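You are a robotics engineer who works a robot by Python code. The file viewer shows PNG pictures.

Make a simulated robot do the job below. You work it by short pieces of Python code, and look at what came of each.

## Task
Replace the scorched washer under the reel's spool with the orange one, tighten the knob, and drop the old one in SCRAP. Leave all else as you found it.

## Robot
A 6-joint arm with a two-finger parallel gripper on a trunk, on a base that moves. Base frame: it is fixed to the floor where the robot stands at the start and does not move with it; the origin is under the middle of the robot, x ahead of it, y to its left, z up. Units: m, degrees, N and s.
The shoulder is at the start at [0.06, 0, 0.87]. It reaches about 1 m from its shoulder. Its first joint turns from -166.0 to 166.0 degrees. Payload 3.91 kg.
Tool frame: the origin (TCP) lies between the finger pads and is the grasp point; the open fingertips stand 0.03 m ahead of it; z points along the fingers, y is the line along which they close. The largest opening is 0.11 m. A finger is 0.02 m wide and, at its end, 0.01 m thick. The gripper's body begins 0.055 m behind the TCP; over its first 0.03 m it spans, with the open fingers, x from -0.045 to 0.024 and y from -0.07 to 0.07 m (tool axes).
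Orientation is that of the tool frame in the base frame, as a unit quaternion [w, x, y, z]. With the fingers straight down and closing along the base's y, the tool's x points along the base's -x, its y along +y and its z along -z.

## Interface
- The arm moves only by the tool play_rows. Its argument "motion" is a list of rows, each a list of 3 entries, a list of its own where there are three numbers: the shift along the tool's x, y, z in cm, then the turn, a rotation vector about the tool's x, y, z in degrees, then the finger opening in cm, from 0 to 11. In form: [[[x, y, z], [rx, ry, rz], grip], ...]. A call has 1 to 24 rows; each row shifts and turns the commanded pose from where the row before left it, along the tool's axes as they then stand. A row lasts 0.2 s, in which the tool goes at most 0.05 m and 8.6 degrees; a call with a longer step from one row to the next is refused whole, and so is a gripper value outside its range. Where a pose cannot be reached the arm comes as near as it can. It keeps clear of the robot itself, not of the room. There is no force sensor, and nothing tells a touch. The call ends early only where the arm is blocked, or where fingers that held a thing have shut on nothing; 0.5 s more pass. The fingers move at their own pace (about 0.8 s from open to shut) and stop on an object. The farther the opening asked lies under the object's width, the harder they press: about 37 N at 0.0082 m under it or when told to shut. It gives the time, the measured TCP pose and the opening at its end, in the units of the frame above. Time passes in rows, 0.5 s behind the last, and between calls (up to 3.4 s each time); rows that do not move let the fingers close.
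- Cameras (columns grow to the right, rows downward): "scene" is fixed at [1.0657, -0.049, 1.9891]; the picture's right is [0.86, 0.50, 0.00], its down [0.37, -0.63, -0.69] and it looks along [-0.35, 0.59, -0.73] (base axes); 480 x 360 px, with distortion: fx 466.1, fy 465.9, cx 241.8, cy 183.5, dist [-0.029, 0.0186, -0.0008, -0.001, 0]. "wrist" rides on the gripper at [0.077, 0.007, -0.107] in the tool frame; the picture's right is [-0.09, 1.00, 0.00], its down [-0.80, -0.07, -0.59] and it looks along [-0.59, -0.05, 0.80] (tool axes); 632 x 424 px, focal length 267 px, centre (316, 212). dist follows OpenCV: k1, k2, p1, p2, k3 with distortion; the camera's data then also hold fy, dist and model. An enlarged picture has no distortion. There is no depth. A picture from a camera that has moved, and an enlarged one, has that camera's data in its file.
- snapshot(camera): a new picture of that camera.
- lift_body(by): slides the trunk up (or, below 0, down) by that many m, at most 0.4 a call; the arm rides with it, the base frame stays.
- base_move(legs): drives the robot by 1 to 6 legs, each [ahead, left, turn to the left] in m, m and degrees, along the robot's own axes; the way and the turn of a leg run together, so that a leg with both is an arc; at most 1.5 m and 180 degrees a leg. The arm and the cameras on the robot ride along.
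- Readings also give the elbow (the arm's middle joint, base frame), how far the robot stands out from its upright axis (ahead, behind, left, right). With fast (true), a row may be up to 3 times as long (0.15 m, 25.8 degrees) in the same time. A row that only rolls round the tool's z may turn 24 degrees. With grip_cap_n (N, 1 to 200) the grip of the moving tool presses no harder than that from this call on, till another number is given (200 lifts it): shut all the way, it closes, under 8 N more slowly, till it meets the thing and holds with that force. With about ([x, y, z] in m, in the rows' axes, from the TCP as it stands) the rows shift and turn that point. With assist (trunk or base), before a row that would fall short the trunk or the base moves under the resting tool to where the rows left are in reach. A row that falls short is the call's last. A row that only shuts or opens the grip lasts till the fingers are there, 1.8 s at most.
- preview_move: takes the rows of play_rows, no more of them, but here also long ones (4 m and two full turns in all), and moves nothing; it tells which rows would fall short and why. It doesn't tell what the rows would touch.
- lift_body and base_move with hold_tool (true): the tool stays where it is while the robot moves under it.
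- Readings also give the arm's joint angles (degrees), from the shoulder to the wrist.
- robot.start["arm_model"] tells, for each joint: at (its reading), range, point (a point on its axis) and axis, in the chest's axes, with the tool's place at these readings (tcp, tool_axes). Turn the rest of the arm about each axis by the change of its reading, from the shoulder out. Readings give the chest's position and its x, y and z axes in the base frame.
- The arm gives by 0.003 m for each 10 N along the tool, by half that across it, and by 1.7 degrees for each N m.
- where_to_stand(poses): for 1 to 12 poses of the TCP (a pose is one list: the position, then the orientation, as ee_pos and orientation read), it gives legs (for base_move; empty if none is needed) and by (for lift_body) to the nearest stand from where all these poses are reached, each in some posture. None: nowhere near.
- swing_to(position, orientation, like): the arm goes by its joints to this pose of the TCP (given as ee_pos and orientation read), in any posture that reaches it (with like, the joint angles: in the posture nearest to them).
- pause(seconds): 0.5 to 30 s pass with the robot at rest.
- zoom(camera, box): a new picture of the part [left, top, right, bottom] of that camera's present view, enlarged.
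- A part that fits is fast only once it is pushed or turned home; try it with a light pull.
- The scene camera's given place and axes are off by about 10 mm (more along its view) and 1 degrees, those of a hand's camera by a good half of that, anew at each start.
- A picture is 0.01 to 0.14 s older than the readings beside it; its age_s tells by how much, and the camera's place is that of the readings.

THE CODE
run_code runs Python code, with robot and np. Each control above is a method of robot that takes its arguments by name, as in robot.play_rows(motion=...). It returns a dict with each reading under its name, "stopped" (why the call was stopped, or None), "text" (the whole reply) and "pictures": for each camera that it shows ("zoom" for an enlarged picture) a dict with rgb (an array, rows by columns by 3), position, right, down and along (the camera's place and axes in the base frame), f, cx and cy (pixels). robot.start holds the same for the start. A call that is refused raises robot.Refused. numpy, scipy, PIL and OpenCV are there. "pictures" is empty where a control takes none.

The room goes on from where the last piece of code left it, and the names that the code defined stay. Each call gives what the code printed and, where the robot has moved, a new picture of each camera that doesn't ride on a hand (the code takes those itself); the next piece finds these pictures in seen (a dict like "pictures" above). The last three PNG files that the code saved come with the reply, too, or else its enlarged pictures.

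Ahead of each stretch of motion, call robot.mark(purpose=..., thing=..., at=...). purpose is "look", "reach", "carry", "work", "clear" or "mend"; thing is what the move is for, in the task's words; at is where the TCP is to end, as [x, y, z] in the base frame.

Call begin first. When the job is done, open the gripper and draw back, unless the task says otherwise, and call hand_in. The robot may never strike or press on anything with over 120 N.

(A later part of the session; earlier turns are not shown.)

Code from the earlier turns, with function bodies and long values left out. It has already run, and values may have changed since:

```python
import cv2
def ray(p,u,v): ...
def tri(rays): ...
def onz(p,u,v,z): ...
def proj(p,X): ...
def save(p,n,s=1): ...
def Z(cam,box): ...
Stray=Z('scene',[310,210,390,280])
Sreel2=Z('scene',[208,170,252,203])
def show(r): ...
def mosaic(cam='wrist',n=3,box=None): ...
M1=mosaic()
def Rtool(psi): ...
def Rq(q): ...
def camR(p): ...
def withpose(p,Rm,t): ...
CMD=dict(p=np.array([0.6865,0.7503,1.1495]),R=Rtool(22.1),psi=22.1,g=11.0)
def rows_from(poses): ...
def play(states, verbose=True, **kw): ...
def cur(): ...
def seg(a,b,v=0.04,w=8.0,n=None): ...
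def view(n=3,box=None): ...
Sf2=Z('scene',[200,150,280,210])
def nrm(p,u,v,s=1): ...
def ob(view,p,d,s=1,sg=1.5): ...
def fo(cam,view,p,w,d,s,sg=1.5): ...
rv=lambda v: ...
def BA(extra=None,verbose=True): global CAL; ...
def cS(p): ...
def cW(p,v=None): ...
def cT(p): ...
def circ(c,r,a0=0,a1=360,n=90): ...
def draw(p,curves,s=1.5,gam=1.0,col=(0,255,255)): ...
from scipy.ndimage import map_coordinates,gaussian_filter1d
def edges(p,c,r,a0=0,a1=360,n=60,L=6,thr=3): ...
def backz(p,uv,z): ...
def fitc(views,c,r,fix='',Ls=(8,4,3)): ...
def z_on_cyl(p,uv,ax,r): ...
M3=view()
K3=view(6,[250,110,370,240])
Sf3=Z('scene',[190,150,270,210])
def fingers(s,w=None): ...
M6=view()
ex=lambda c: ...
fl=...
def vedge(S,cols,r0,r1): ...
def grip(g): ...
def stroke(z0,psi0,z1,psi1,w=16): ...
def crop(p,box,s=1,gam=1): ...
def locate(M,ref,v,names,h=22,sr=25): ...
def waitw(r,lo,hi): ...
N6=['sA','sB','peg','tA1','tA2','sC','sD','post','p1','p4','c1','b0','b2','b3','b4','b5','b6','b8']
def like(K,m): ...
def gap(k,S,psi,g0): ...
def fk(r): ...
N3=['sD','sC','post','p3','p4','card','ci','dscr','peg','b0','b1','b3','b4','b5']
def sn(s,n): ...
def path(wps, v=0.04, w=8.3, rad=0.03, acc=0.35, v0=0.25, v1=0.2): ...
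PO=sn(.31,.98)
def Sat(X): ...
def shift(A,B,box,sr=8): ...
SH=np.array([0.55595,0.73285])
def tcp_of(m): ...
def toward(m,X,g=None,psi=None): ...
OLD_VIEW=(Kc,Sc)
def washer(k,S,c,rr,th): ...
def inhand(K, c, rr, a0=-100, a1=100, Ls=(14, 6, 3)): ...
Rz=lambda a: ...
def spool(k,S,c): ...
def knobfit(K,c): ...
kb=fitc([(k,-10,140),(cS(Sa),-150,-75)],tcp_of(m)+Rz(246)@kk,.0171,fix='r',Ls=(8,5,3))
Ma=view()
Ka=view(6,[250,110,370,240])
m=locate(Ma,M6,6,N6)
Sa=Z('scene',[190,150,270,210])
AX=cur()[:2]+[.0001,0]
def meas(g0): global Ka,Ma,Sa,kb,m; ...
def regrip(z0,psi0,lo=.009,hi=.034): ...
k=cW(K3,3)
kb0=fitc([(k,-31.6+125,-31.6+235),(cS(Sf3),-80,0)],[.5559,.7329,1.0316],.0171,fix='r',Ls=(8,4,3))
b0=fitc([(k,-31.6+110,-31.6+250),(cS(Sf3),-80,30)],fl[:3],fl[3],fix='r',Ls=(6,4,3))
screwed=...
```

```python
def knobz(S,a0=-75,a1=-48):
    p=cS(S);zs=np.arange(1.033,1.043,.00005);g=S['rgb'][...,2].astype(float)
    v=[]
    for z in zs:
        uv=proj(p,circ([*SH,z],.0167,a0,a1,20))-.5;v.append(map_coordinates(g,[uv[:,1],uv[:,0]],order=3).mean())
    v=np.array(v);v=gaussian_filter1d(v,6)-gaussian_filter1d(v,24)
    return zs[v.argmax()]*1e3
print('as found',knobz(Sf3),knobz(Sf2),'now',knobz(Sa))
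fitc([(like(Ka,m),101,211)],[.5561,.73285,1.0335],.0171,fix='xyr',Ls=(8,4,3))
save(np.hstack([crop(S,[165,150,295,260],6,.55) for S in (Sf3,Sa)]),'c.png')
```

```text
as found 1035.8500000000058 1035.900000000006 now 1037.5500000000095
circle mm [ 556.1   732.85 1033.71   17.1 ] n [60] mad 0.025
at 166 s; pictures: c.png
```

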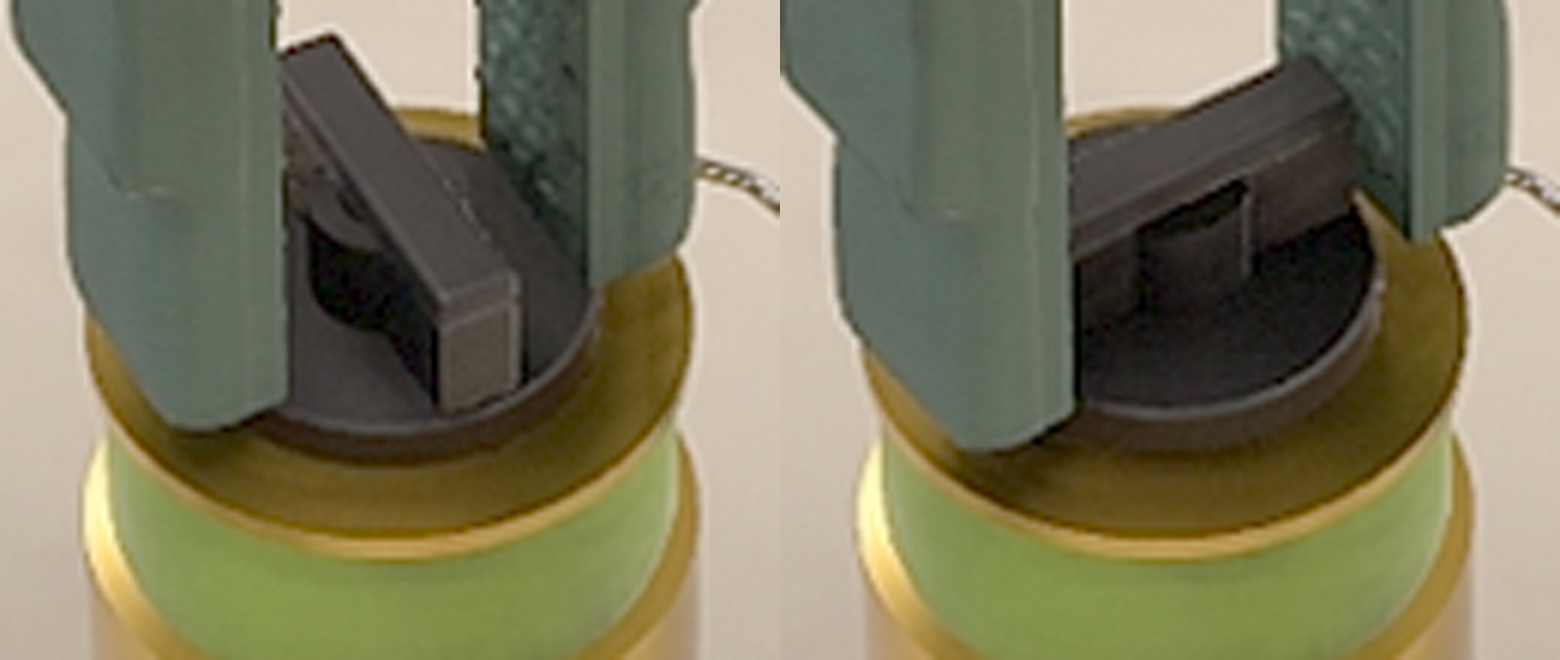

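```python
AX=AX+[-.0002,.0001]
def meas():
    global Ma,Ka,Sa,m
    Ma=view();Ka=view(6,[250,110,370,240]);Sa=Z('scene',[190,150,270,210]);psi=CMD['psi']
    m=locate(Ma,M3,3,N3) if psi<10 else locate(Ma,M6,6,N6)
    print('screwed',screwed,'knob over as-found mm',knobz(Sa)-1035.87,knobz(Sa,-125,-95)-knobz(Sf2,-125,-95))
    save(draw(Ka,[],1.2,.6),'b.png');save(np.hstack([crop(S,[165,150,295,260],6,.55) for S in (Sf3,Sa)]),'c.png')
for z0 in (1.0733,1.0722):
    robot.mark(purpose="work",thing="knob",at=[*AX,z0-.001])
    regrip(z0,246)
    r=play(seg(cur(),[*AX,z0-.001,-24,0],w=18));screwed+=270
    meas()
```

```text
t 170.5 cmd [  0.5552   0.7326   1.0733 246.       0.    ] err mm [-0.6332 -1.3858 -0.2   ] deg [-0.06  0.1  -0.08] w 0.0118 j [-57.9, 22.5, 0.0, 60.9, 0.1, 96.7, -165.7] chest z 0.8699
t 174.1 cmd [  0.5552   0.7326   1.0723 -24.       0.    ] err mm [ 1.9668 -0.3858 -0.2   ] deg [ 0.11 -0.02 -0.24] w 0.0118 j [-57.9, 22.5, 0.0, 61.0, -0.1, 96.4, 104.3] chest z 0.8699
located n 10 rms 2.1998455516932522 rot [ 0.0469 -0.1013 -0.1093] d mm [ 1.9179 -0.0518 -1.345 ] tcp [0.5572 0.7325 1.071 ]
screwed 1080 knob over as-found mm 0.9300000000080217 1.0500000000020009
t 179.0 cmd [  0.5552   0.7326   1.0722 246.       0.    ] err mm [ 0.1668 -0.3858 -1.6   ] deg [-0.06  0.1   0.24] w 0.031 j [-57.9, 22.7, 0.0, 61.0, 0.1, 96.5, -166.1] chest z 0.8699
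t 182.6 cmd [  0.5552   0.7326   1.0712 -24.       0.    ] err mm [ 0.6668 -0.0858 -1.7   ] deg [-0.02 -0.11 -0.49] w 0.031 j [-58.1, 22.5, 0.0, 61.3, -0.1, 96.1, 104.7] chest z 0.8699
located n 8 rms 0.12378693424917298 rot [ 0.023  -0.0508 -0.3483] d mm [ 0.5889  0.5271 -2.5624] tcp [0.5558 0.7331 1.0686]
screwed 1350 knob over as-found mm 0.18000000000643013 -1.600000000003547
at 183 s; pictures: scene, b.png, c.png
```

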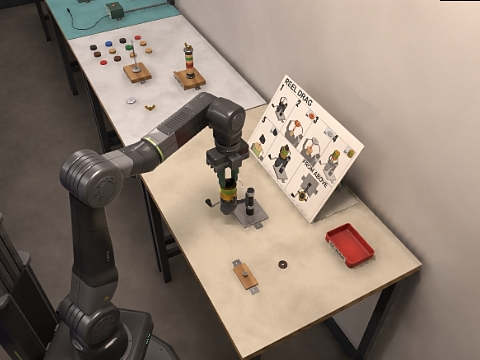

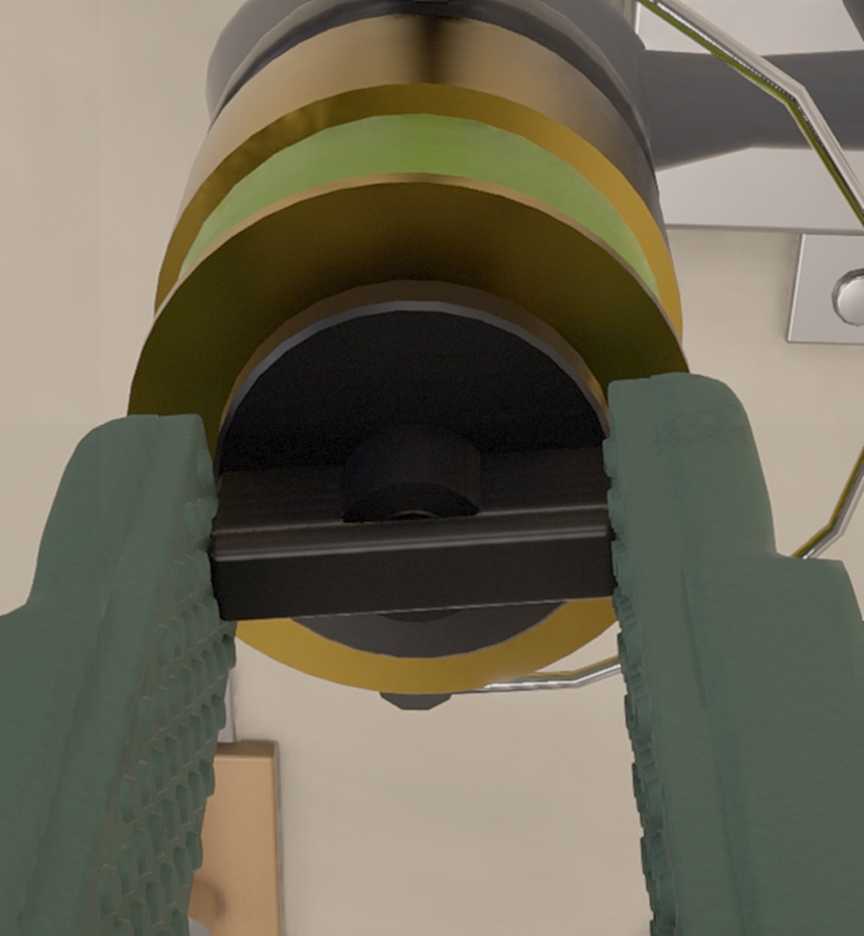

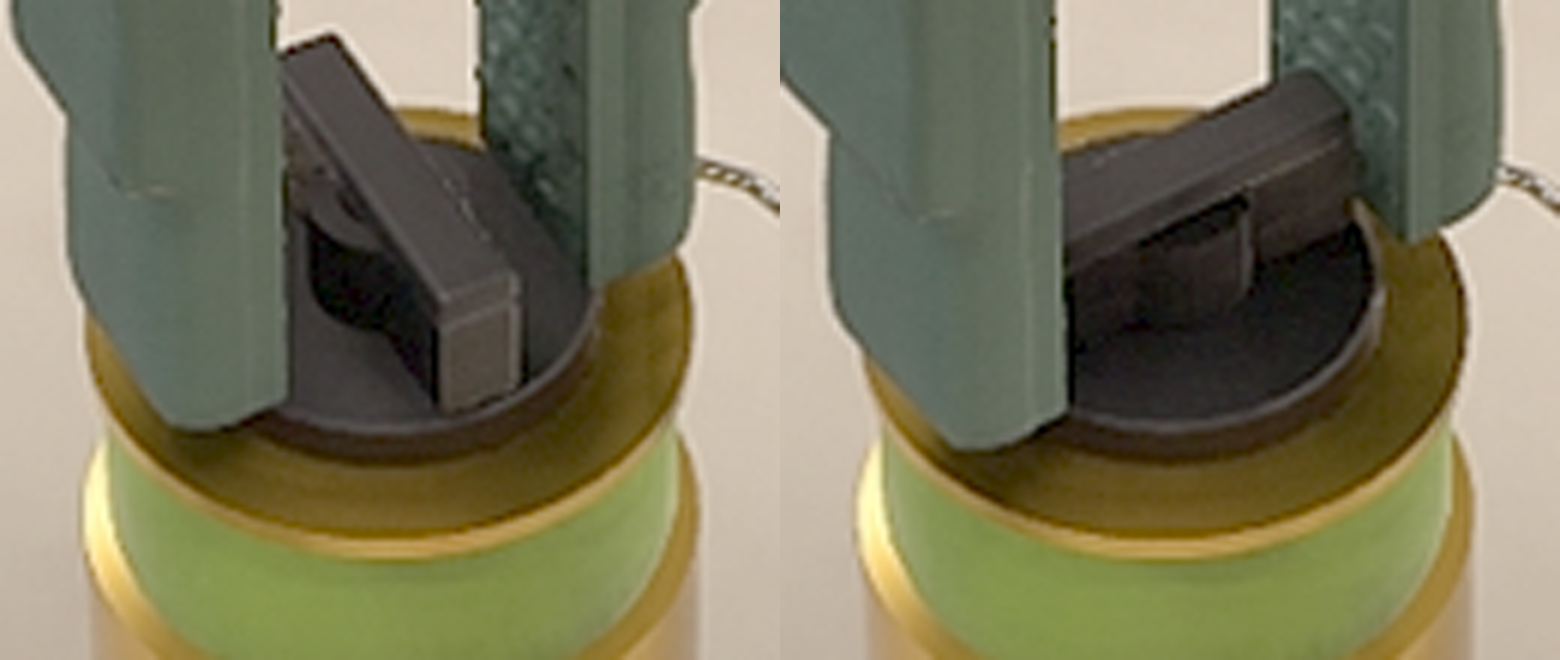

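```python
def wing(K):
    # wing's angle against the fingers, by turning the picture of the centred grip
    p=withpose(K,Rtool(0)@CAL['Rc'],Rtool(0)@CAL['tc'])
    def top(K,z):
        a=np.arange(-.022,.022,.0001);X,Y=np.meshgrid(a,a,indexing='ij');uv=(proj(p,np.stack([X,Y,0*X+z],-1))-.5).astype(np.float32)
        return cv2.remap((255*(K['rgb']/255.)**.5).astype(np.uint8),uv[...,0],uv[...,1],cv2.INTER_CUBIC)
    return top(K,-.021)
robot.mark(purpose="work",thing="knob",at=[*AX,1.0712])
regrip(1.0715,66,hi=.014)
T=[wing(view(6,[250,110,370,240]))]
r=play(seg(cur(),[*AX,1.0712,-20,0],w=12));screwed+=86
meas();T.append(wing(Ka));save(np.hstack(T),'a.png',1.5)
```

```text
t 185.6 cmd [ 0.5552  0.7326  1.0715 66.      0.    ] err mm [-0.8332 -0.3858 -3.1   ] deg [-0.25 -0.03 -0.08] w 0.0118 j [-58.0, 22.5, 0.0, 61.4, -0.1, 96.2, 14.4] chest z 0.8699
t 187.8 cmd [  0.5552   0.7326   1.0712 -20.       0.    ] err mm [-0.6332  0.5142 -1.7   ] deg [0.17 0.32 0.19] w 0.0117 j [-57.8, 22.6, 0.0, 61.3, 0.4, 96.1, 100.0] chest z 0.8703
located n 10 rms 1.4039718209775351 rot [0.0421 0.3966 0.1509] d mm [-0.3687  0.8607 -2.8587] tcp [0.5549 0.7334 1.0683]
screwed 1436 knob over as-found mm -0.06999999999402462 0.0
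at 188 s; pictures: scene, b.png, c.png, a.png
```

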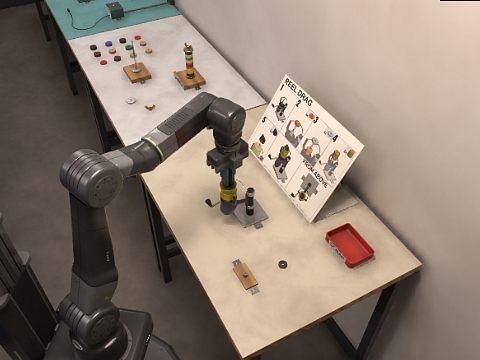

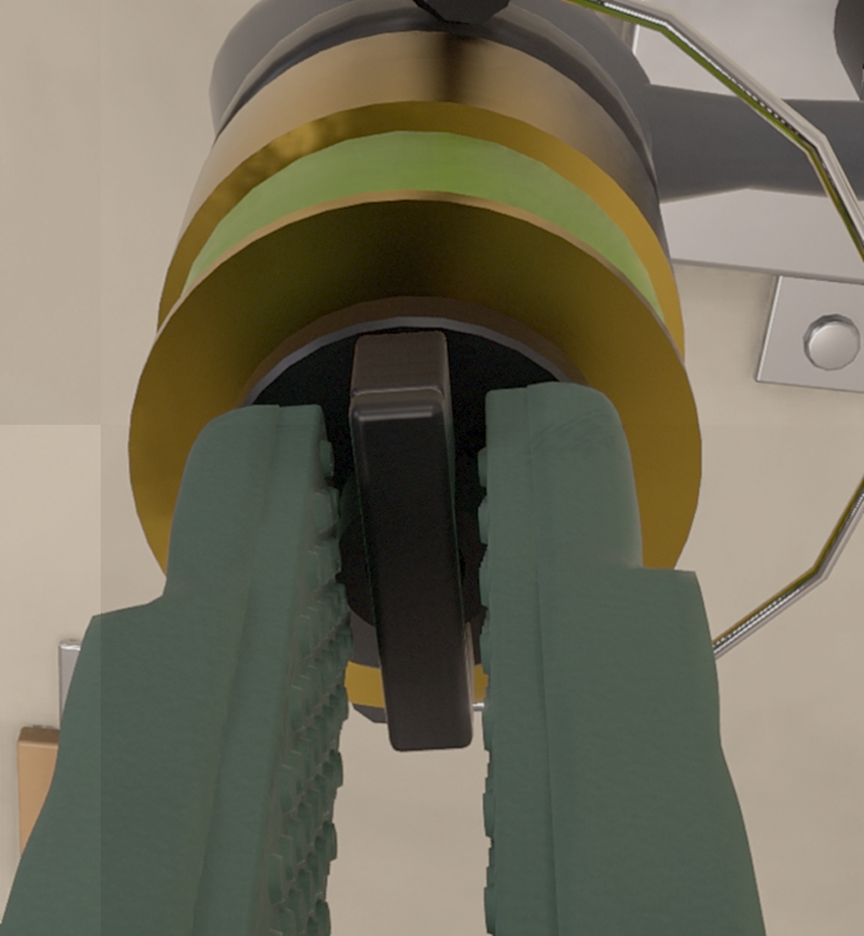

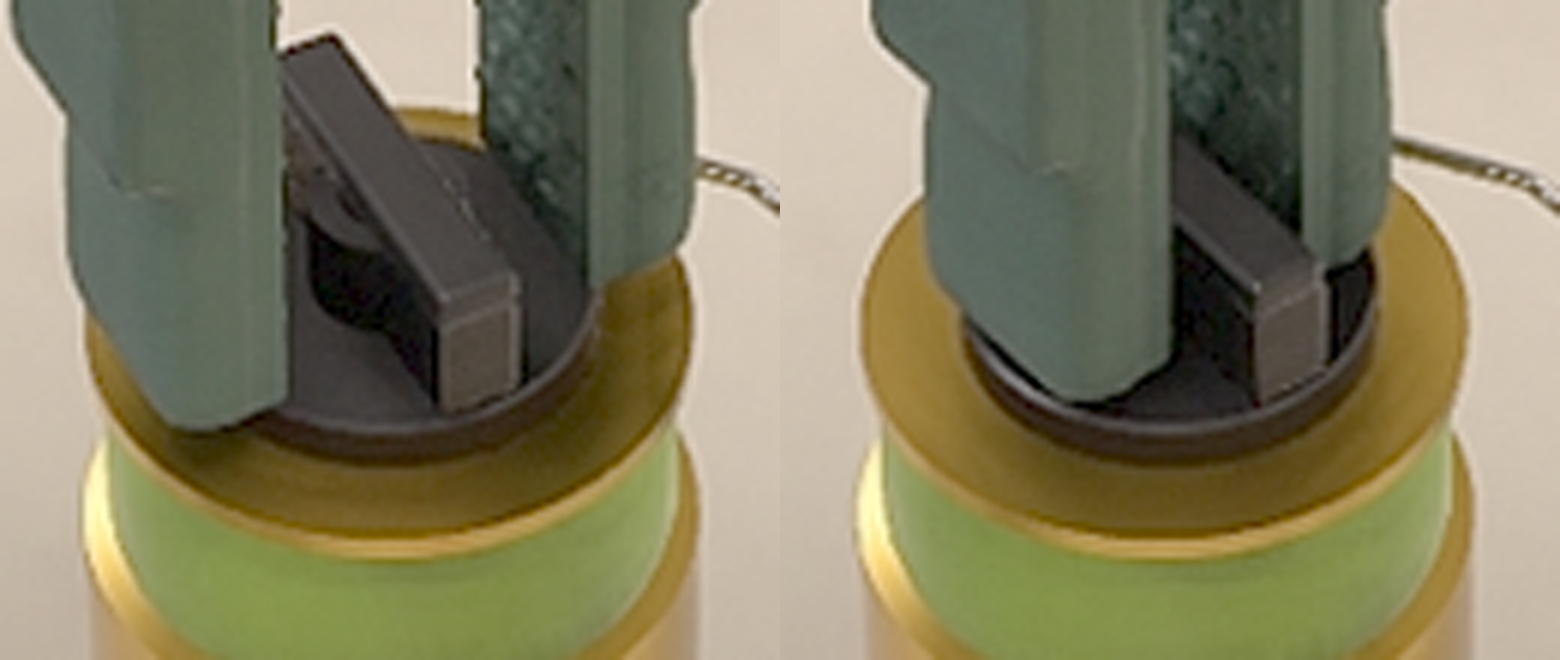

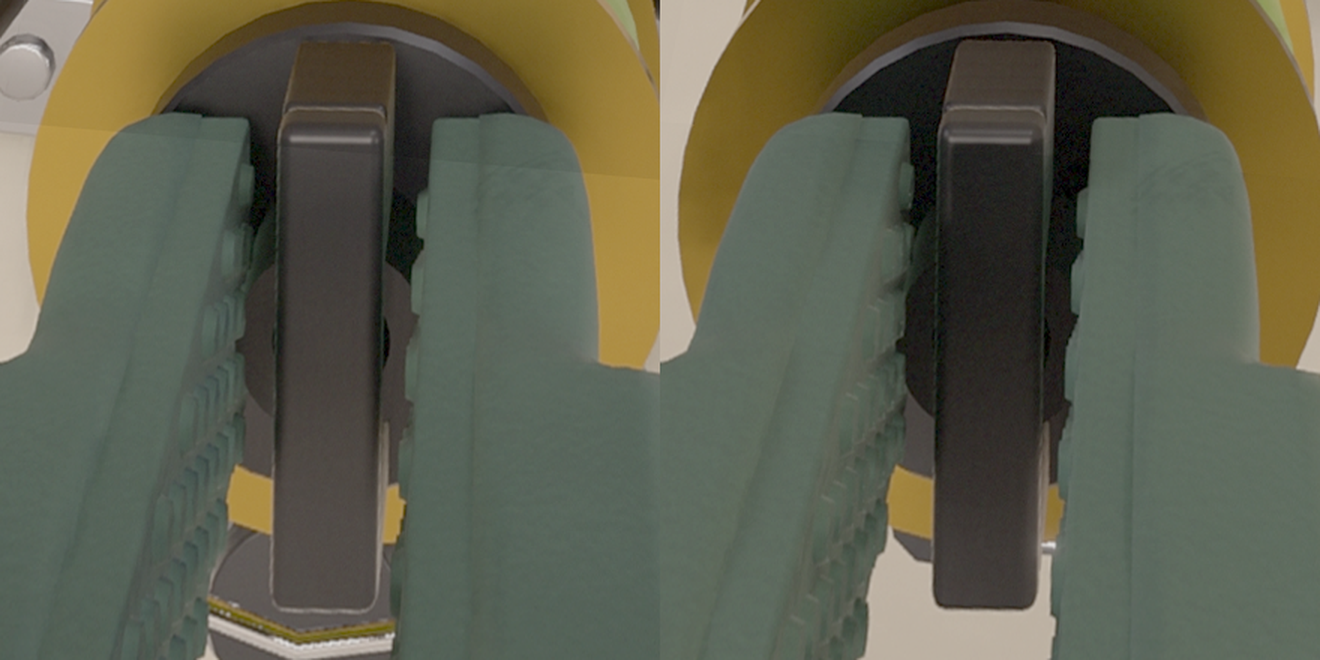

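```python
r=play(seg(cur(),[*AX,1.0712,-45,0],w=7));screwed+=25
meas();T.append(wing(Ka));save(np.hstack(T[-2:]),'a.png',1.5)
```

```text
t 189.1 cmd [  0.5552   0.7326   1.0712 -45.       0.    ] err mm [-0.3332  0.9142 -1.8   ] deg [0.26 0.02 0.08] w 0.0117 j [-57.9, 22.4, 0.0, 61.5, 0.2, 95.8, 125.2] chest z 0.8703
located n 7 rms 0.34596327320208314 rot [0.2402 0.1033 0.1114] d mm [-0.1447  1.2857 -3.5461] tcp [0.5551 0.7339 1.0677]
screwed 1461 knob over as-found mm -0.16999999999416104 -0.0500000000001819
at 189 s; pictures: scene, b.png, c.png, a.png
```

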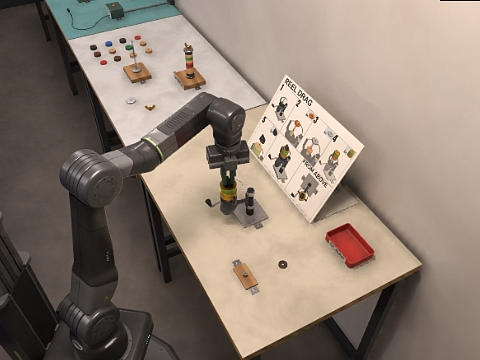

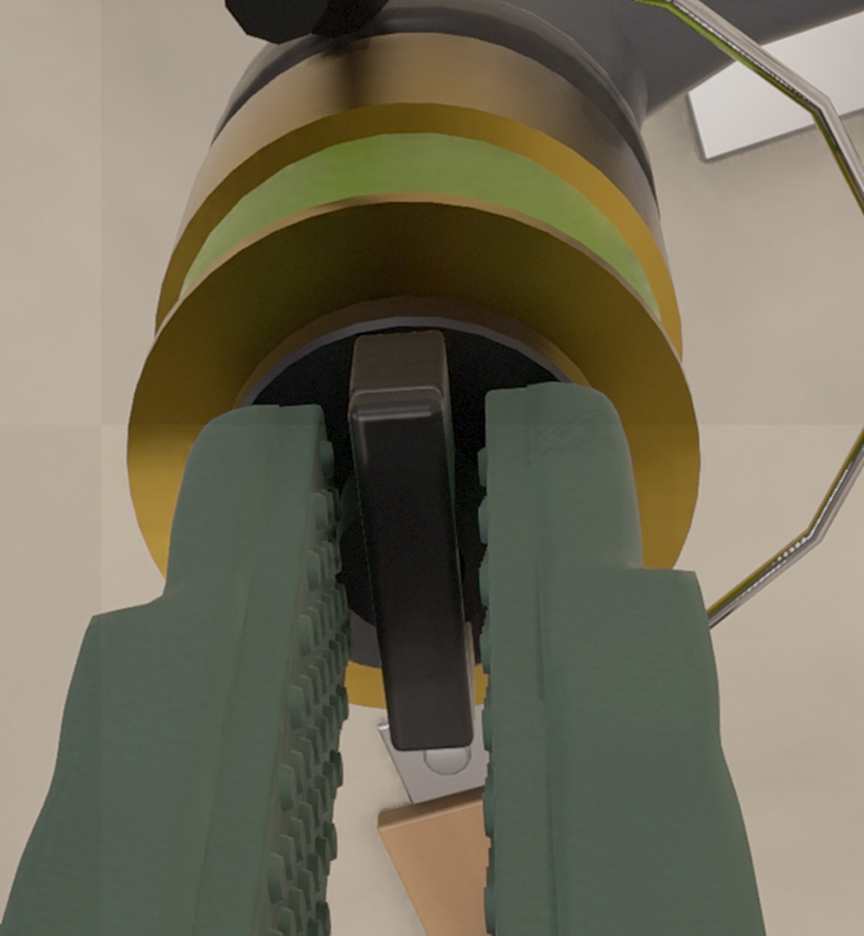

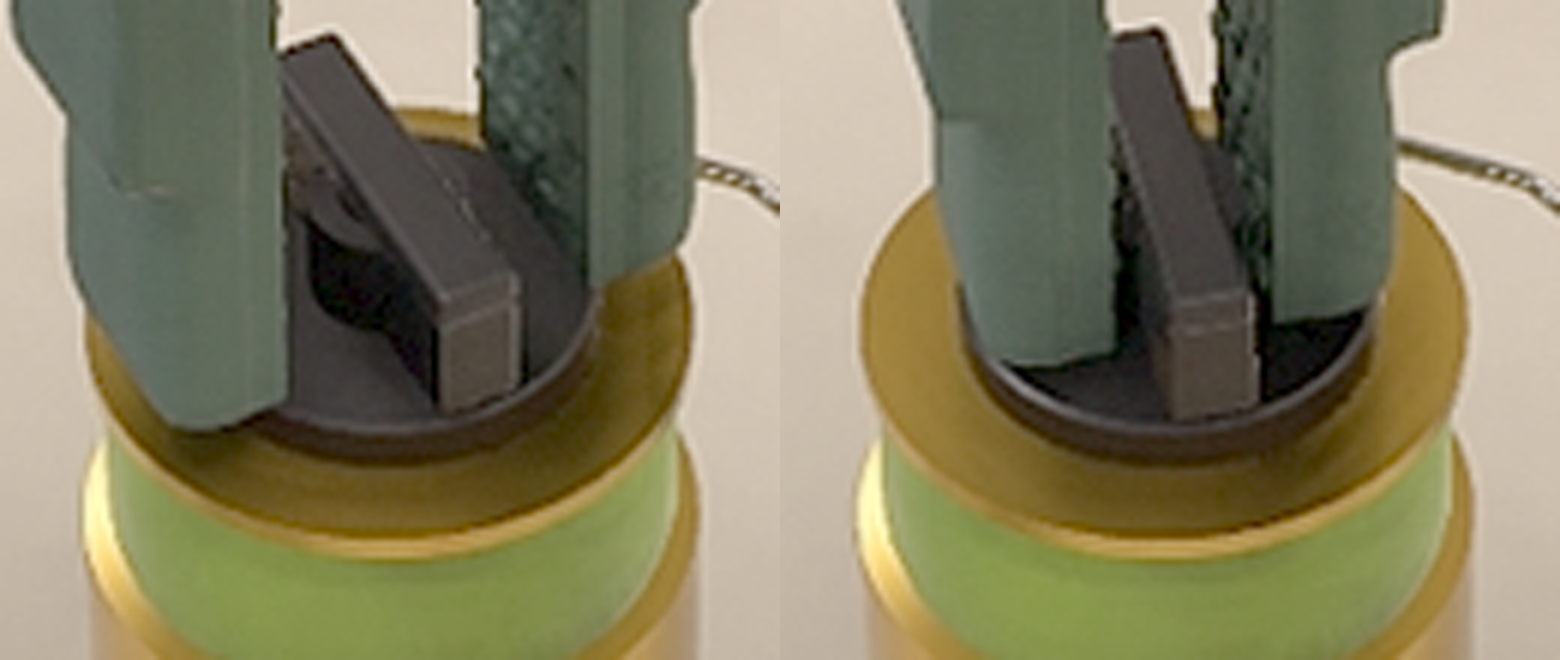

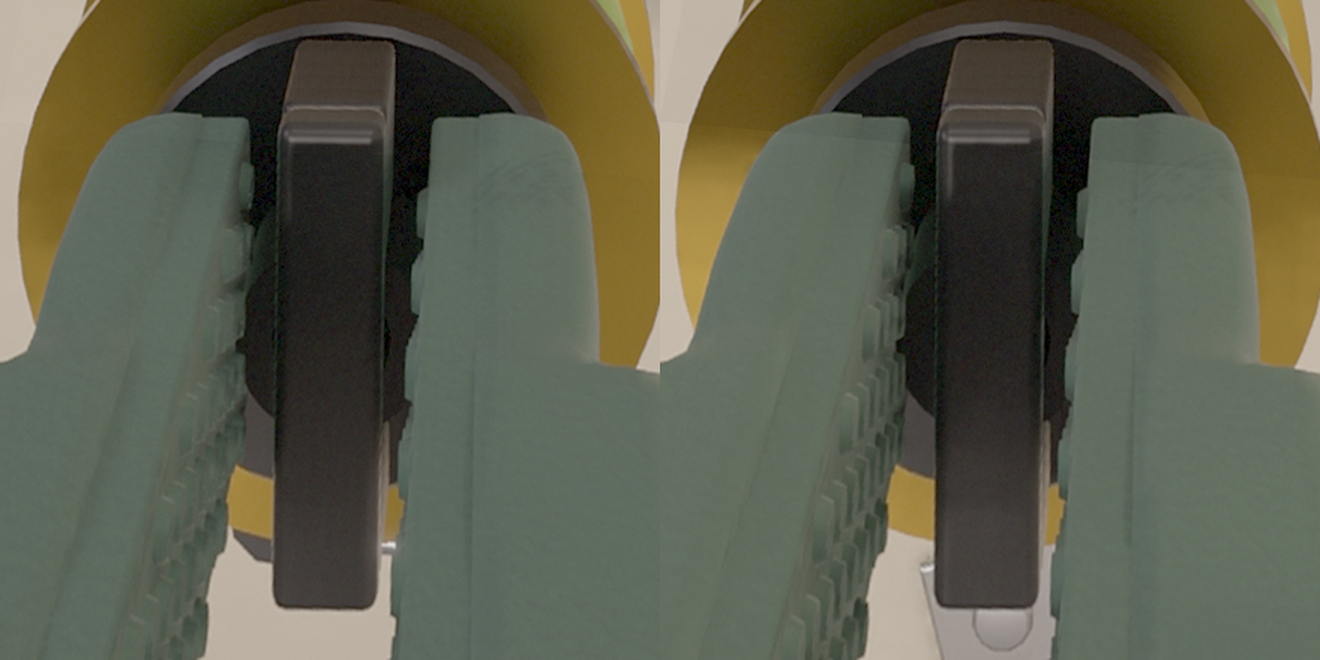

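```python
def lag(t,ref):
    A=dict(rgb=ref);B=dict(rgb=t)
    a=shift(A,B,[188,62,258,105],45);b=shift(A,B,[178,340,258,394],45) 
    # far end by its dark width on the line over the table
    g=t[392:400,:,:].mean((0,2));g0=ref[392:400,:,:].mean((0,2))
    cen=lambda g:np.mean(np.where(g[130:310]<.5*(g[130:310].min()+np.median(g[:100])))[0])
    return np.degrees(np.arctan2((cen(g)-cen(g0))-a[0],310)),a
for psi in (-68,-89):
    d=CMD['psi']-psi;r=play(seg(cur(),[*AX,1.0712,psi,0],w=7));screwed+=d
    meas();T.append(wing(Ka));L=lag(T[-1],T[1]);print('lag',L)
    if abs(L[0])>3 or r['width']>.0122: break
save(np.hstack(T[-3:]),'a.png',1.2)
```

```text
t 190.3 cmd [  0.5552   0.7326   1.0712 -68.       0.    ] err mm [ 0.6668 -0.3858 -2.5   ] deg [ 0.25 -0.03  1.1 ] w 0.0121 j [-57.9, 22.4, 0.0, 61.6, 0.0, 95.7, 147.0] chest z 0.8703
located n 6 rms 3.2314432346973394 rot [ 0.394  -0.0542  1.3029] d mm [ 0.7859  0.0429 -3.1538] tcp [0.556  0.7326 1.068 ]
screwed 1484.0 knob over as-found mm -0.16999999999416104 0.0
lag (np.float64(5.696565163182796), array([-41.5597,  -5.5025,   0.4802]))
at 190 s; pictures: scene, b.png, c.png, a.png
```

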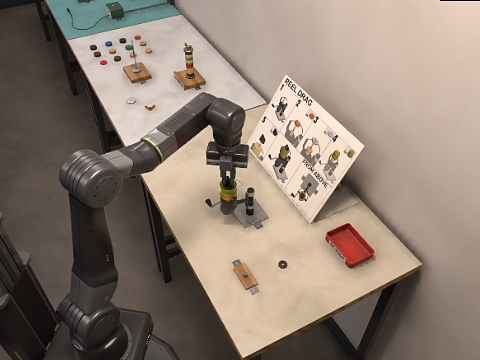

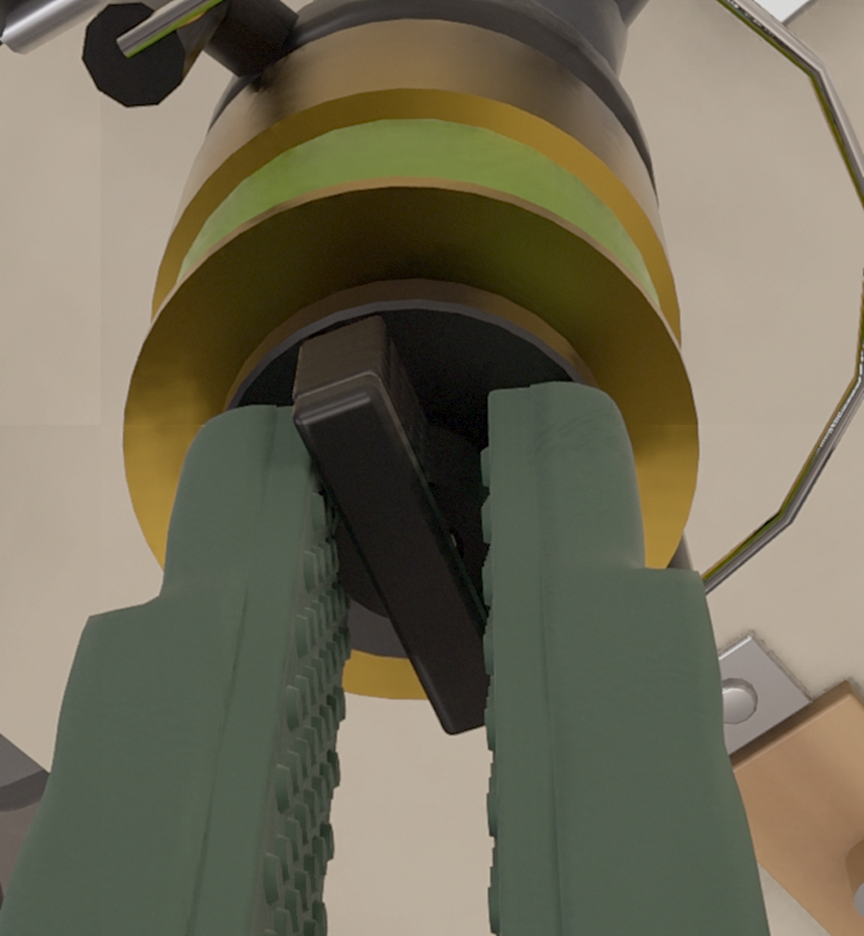

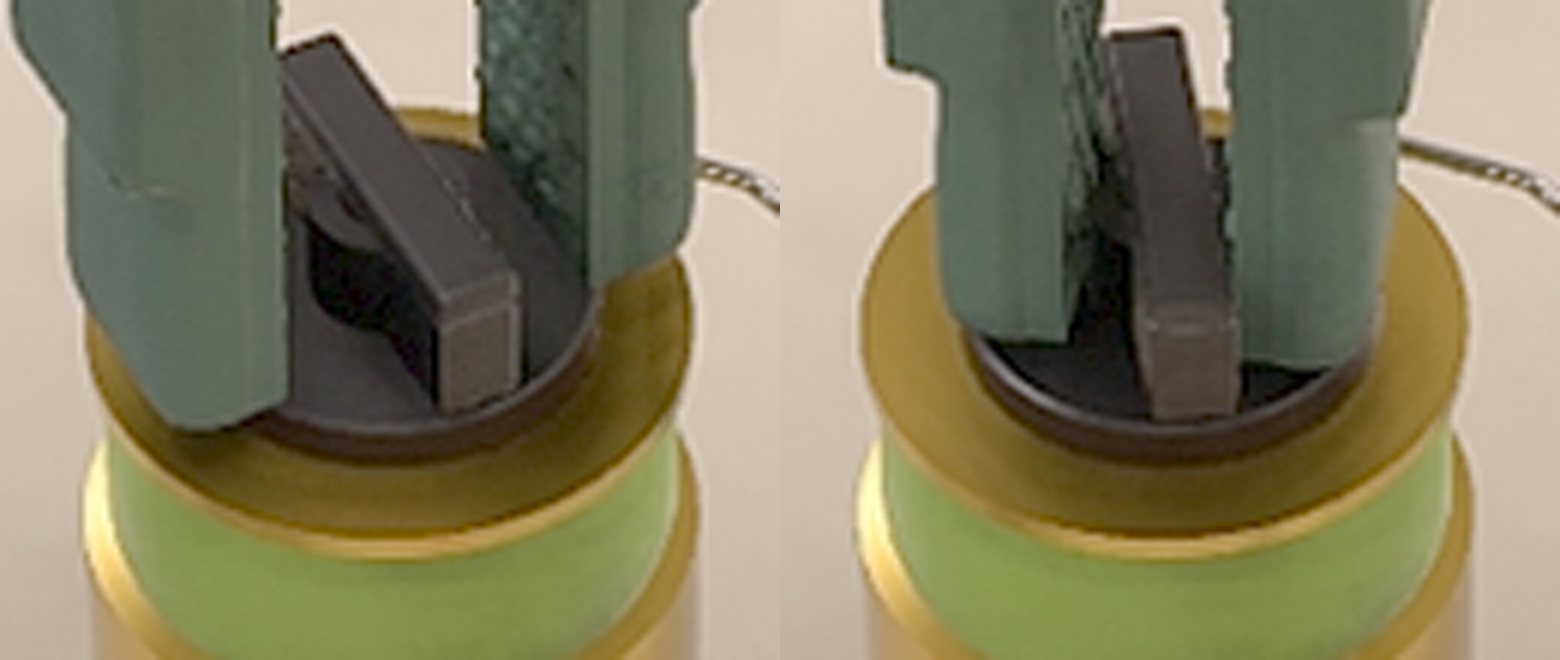

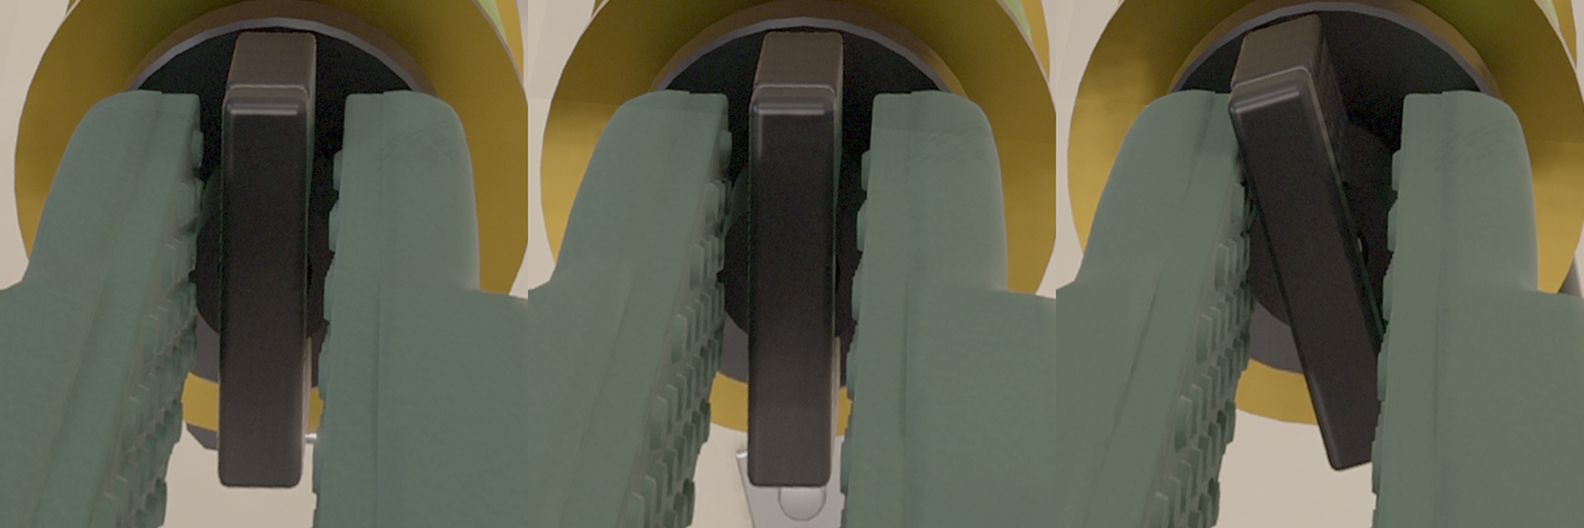

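```python
Sp=Z('scene',[216,172,240,190])
r=play(seg(cur(),[*AX,1.0712,-72,0],n=2))
Sq=Z('scene',[216,172,240,190])
save(np.hstack([draw(S,[],1.6,.55) for S in (Sp,Sq)]),'a.png')
u=proj(cS(Sp),[*(SH+.0165*np.array([np.cos(np.radians(-50)),np.sin(np.radians(-50))])),1.042]).astype(int);print(u)
print('wing end',shift(Sp,Sq,[u[0]-35,u[1]-25,u[0]+15,u[1]+50],14))
```

```text
t 190.9 cmd [  0.5552   0.7326   1.0712 -72.       0.    ] err mm [ 0.6668 -0.2858 -2.5   ] deg [ 0.25 -0.04  1.22] w 0.0122 j [-58.0, 22.4, 0.0, 61.6, 0.0, 95.7, 151.0] chest z 0.8703
[258 248]
wing end [-4.2447  0.1755  0.9306]
at 191 s; pictures: scene, a.png
```

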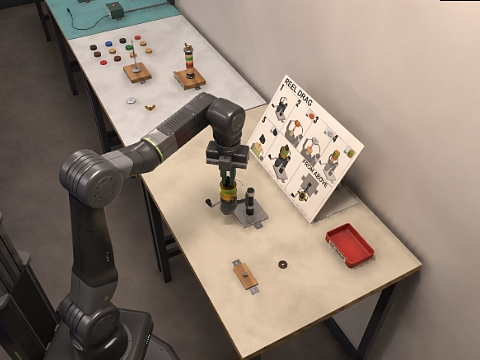

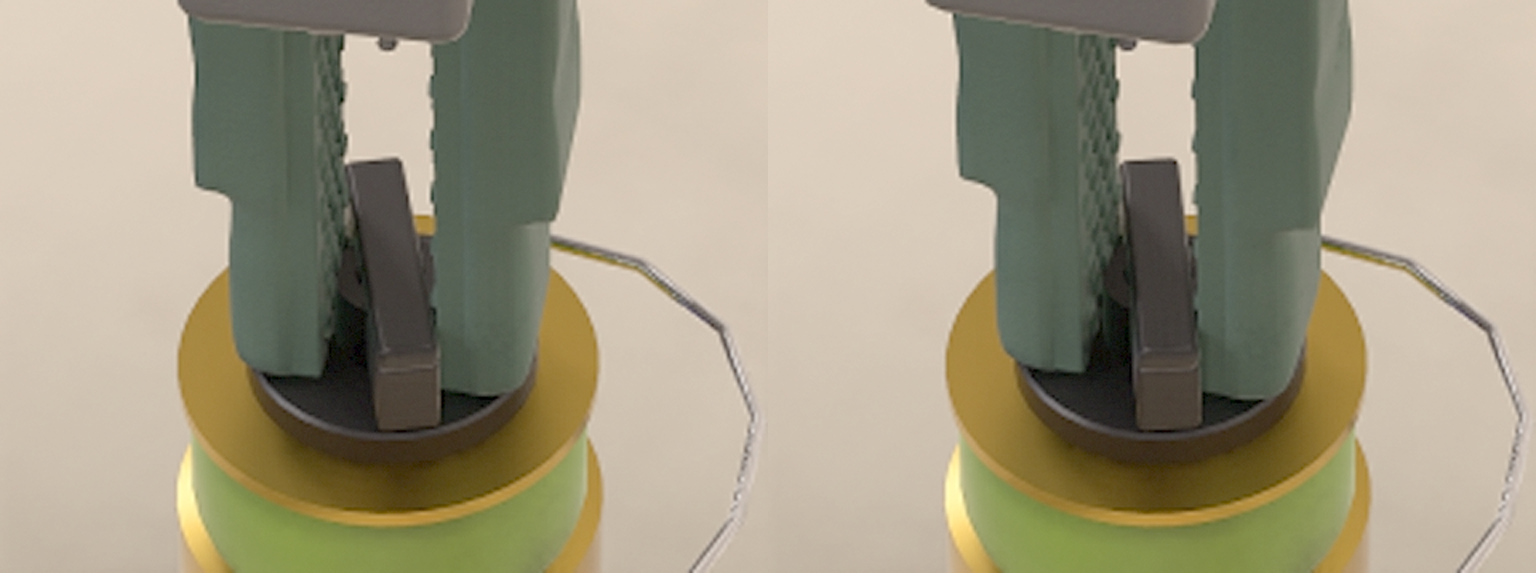

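```python
def wingang(S):
    p=cS(S);g=S['rgb'].astype(float).mean(2)
    # far end's top edge stands against the bright table
    v=int(proj(p,[*(SH+.0125*np.array([np.cos(np.radians(125)),np.sin(np.radians(125))])),1.0485])[1])
    row=g[v-1:v+2].mean(0);u0=int(proj(p,[*SH,1.0485])[0]);d=np.clip(np.diff(row[u0-10:u0+40]),0,None);i=d.argmax();w=d[max(i-3,0):i+4]
    u=u0-10+1+(w*np.arange(max(i-3,0),max(i-3,0)+len(w))).sum()/w.sum()
    X=backz(p,[u,v+.5],1.0485)[0,:2]-SH
    return np.degrees(np.arctan2(X[1],X[0])+np.arcsin(.0035/np.linalg.norm(X)))-180
SS=[Sp,Sq];print([wingang(S) for S in SS])
for psi in (-76,-80):
    r=play(seg(cur(),[*AX,1.0712,psi,0],n=2))
    SS.append(Z('scene',[216,172,240,190]));sh=shift(SS[-2],SS[-1],[u[0]-38,u[1]-25,u[0]+8,u[1]+50],14)
    print('wing',wingang(SS[-1]),'near end deg',sh[0]/5.25/16.5*57.3,sh[2])
    if abs(sh[0])<2.2 or r['width']>.0132: break
save(np.hstack([crop(S,[90,60,400,340],2,.55) for S in SS[-3:]]),'a.png')
```

```text
[np.float64(-49.75125513232018), np.float64(-53.419374279881154)]
t 191.6 cmd [  0.5552   0.7326   1.0712 -76.       0.    ] err mm [ 0.6668 -0.2858 -2.5   ] deg [0.16 0.02 1.11] w 0.0124 j [-57.9, 22.4, 0.0, 61.6, 0.0, 95.8, 155.0] chest z 0.8703
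wing -56.96022570819349 near end deg -2.390657948312305 0.93149334192276
t 192.2 cmd [  0.5552   0.7326   1.0712 -80.       0.    ] err mm [ 0.5668 -0.2858 -2.5   ] deg [0.16 0.01 1.45] w 0.0125 j [-58.0, 22.4, 0.0, 61.5, 0.0, 95.8, 158.7] chest z 0.8703
wing -55.01250574643015 near end deg -2.9836130968936074 0.9204748868942261
at 192 s; pictures: scene, a.png
```

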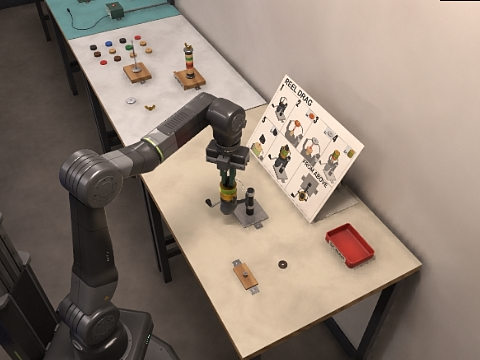

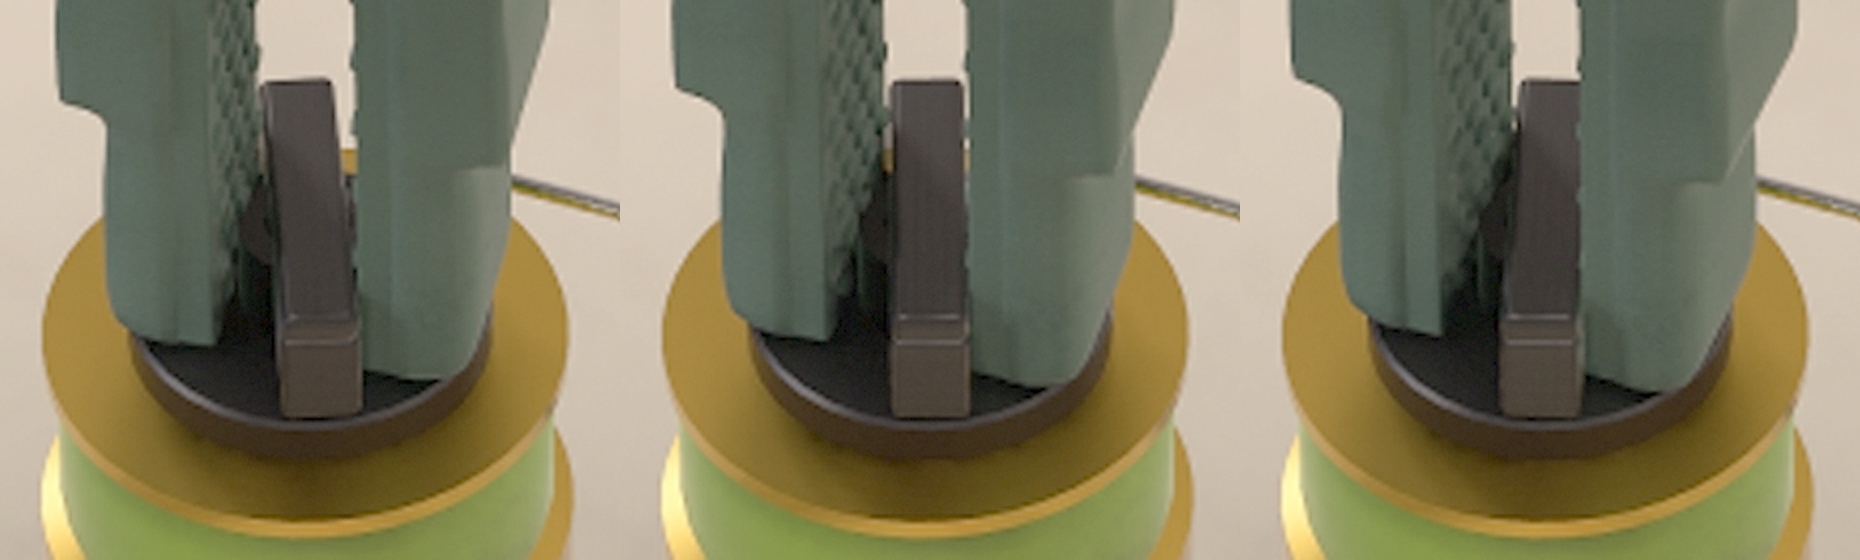

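```python
robot.mark(purpose="clear",thing="knob",at=[*AX,1.12])
r=play([grip(3.2)])
robot.mark(purpose="reach",thing="scorched washer",at=[*PO,.887])
r=play(path([[*AX,1.118,-80,3.4],[*sn(.27,.968),1.10,-45,4.0],[*PO,.96,-31.6,4.0],[*PO,.894,-31.6,4.0]],rad=[.02,.06,.03],v1=.15,acc=.3))
Ka=view(6,[260,130,366,230]);Sa=Sat([*PO,.87]);Sk=Z('scene',[208,170,252,203]);Ma=view()
def handmove(REF,Ka,Sa,P,psi,sbox,wbox):
    a=shift(REF[1],Sa,sbox,16);b=shift(REF[0],Ka,wbox,60);p0=withpose(Ka,Rtool(0)@CAL['Rc'],Rtool(0)@CAL['tc'])
    X0=np.array([*P,.96]);Js=np.array([proj(cS(Sa),X0+Rz(psi)@d)-proj(cS(Sa),X0) for d in np.eye(3)*1e-3]).T
    X1=np.array([0,0,-.03]);Jw=np.array([proj(p0,X1-d)-proj(p0,X1) for d in np.eye(3)*1e-3]).T
    d=np.linalg.lstsq(np.r_[Js,Jw/3],np.r_[a[:2],b[:2]/3],rcond=None)[0];print(a,b,'hand vs set-down mm',d);return d
d=handmove(OLD_VIEW,Ka,Sa,PO,-31.6,[150,70,220,155],[140,160,440,445])
print('knob disc vs found',shift(Sreel2,Sk,[160,160,205,192],8),'post',shift(Sreel2,Sk,[415,190,470,280],8))
save(np.hstack([draw(S,[],1.8,.6) for S in (Sreel2,Sk)]),'a.png');save(np.hstack([draw(k,[],1.2,.6) for k in (OLD_VIEW[0],Ka)]),'b.png')
for n,a,b in [('nl',(118,117),(988,604)),('fl',(231,66),(1076,688)),('nr',(247,272),(834,713))]: print(n,tri([ray(cS(Stray),*a),ray(cW(M1,1),*b)]))
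print([onz(cS(Stray),*a,.885) for a in [(118,117),(231,66),(247,272),(366,213)]])
```

```text
t 192.9 cmd [  0.5552   0.7326   1.0712 -80.       3.2   ] err mm [-0.1332 -2.0858 -1.8   ] deg [ 0.09 -0.07 -0.02] w 0.0326 j [-57.9, 22.4, 0.0, 61.6, 0.0, 95.9, 160.1] chest z 0.8708
t 196.8 cmd [  0.7737   0.677    0.894  -31.6      4.    ] err mm [-0.47  0.79 -0.2 ] deg [-0.05  0.25  0.02] w 0.0406 j [-32.9, 35.9, 0.0, 70.2, 0.1, 74.1, 86.7] chest z 0.8703
[-0.1451 -5.3096  0.9784] [  5.942  -16.5127   0.9749] hand vs set-down mm [-0.3505 -0.4086  3.8869]
knob disc vs found [ 8.529  -4.1386  0.5268] post [-3.9137  4.1559  0.0927]
nl (array([0.8447, 0.8283, 0.8869]), [np.float64(0.00013759291301198543), np.float64(0.00013759291301201586)])
fl (array([0.888 , 0.8998, 0.8867]), [np.float64(0.0003628014620131867), np.float64(0.0003628014620133322)])
nr (array([0.9512, 0.7637, 0.8859]), [np.float64(0.00012109047858129792), np.float64(0.00012109047858134307)])
[array([0.8443, 0.8297, 0.885 ]), array([0.8878, 0.9017, 0.885 ]), array([0.9512, 0.7645, 0.885 ]), array([0.9954, 0.8385, 0.885 ])]
at 197 s; pictures: scene, a.png, b.png
```

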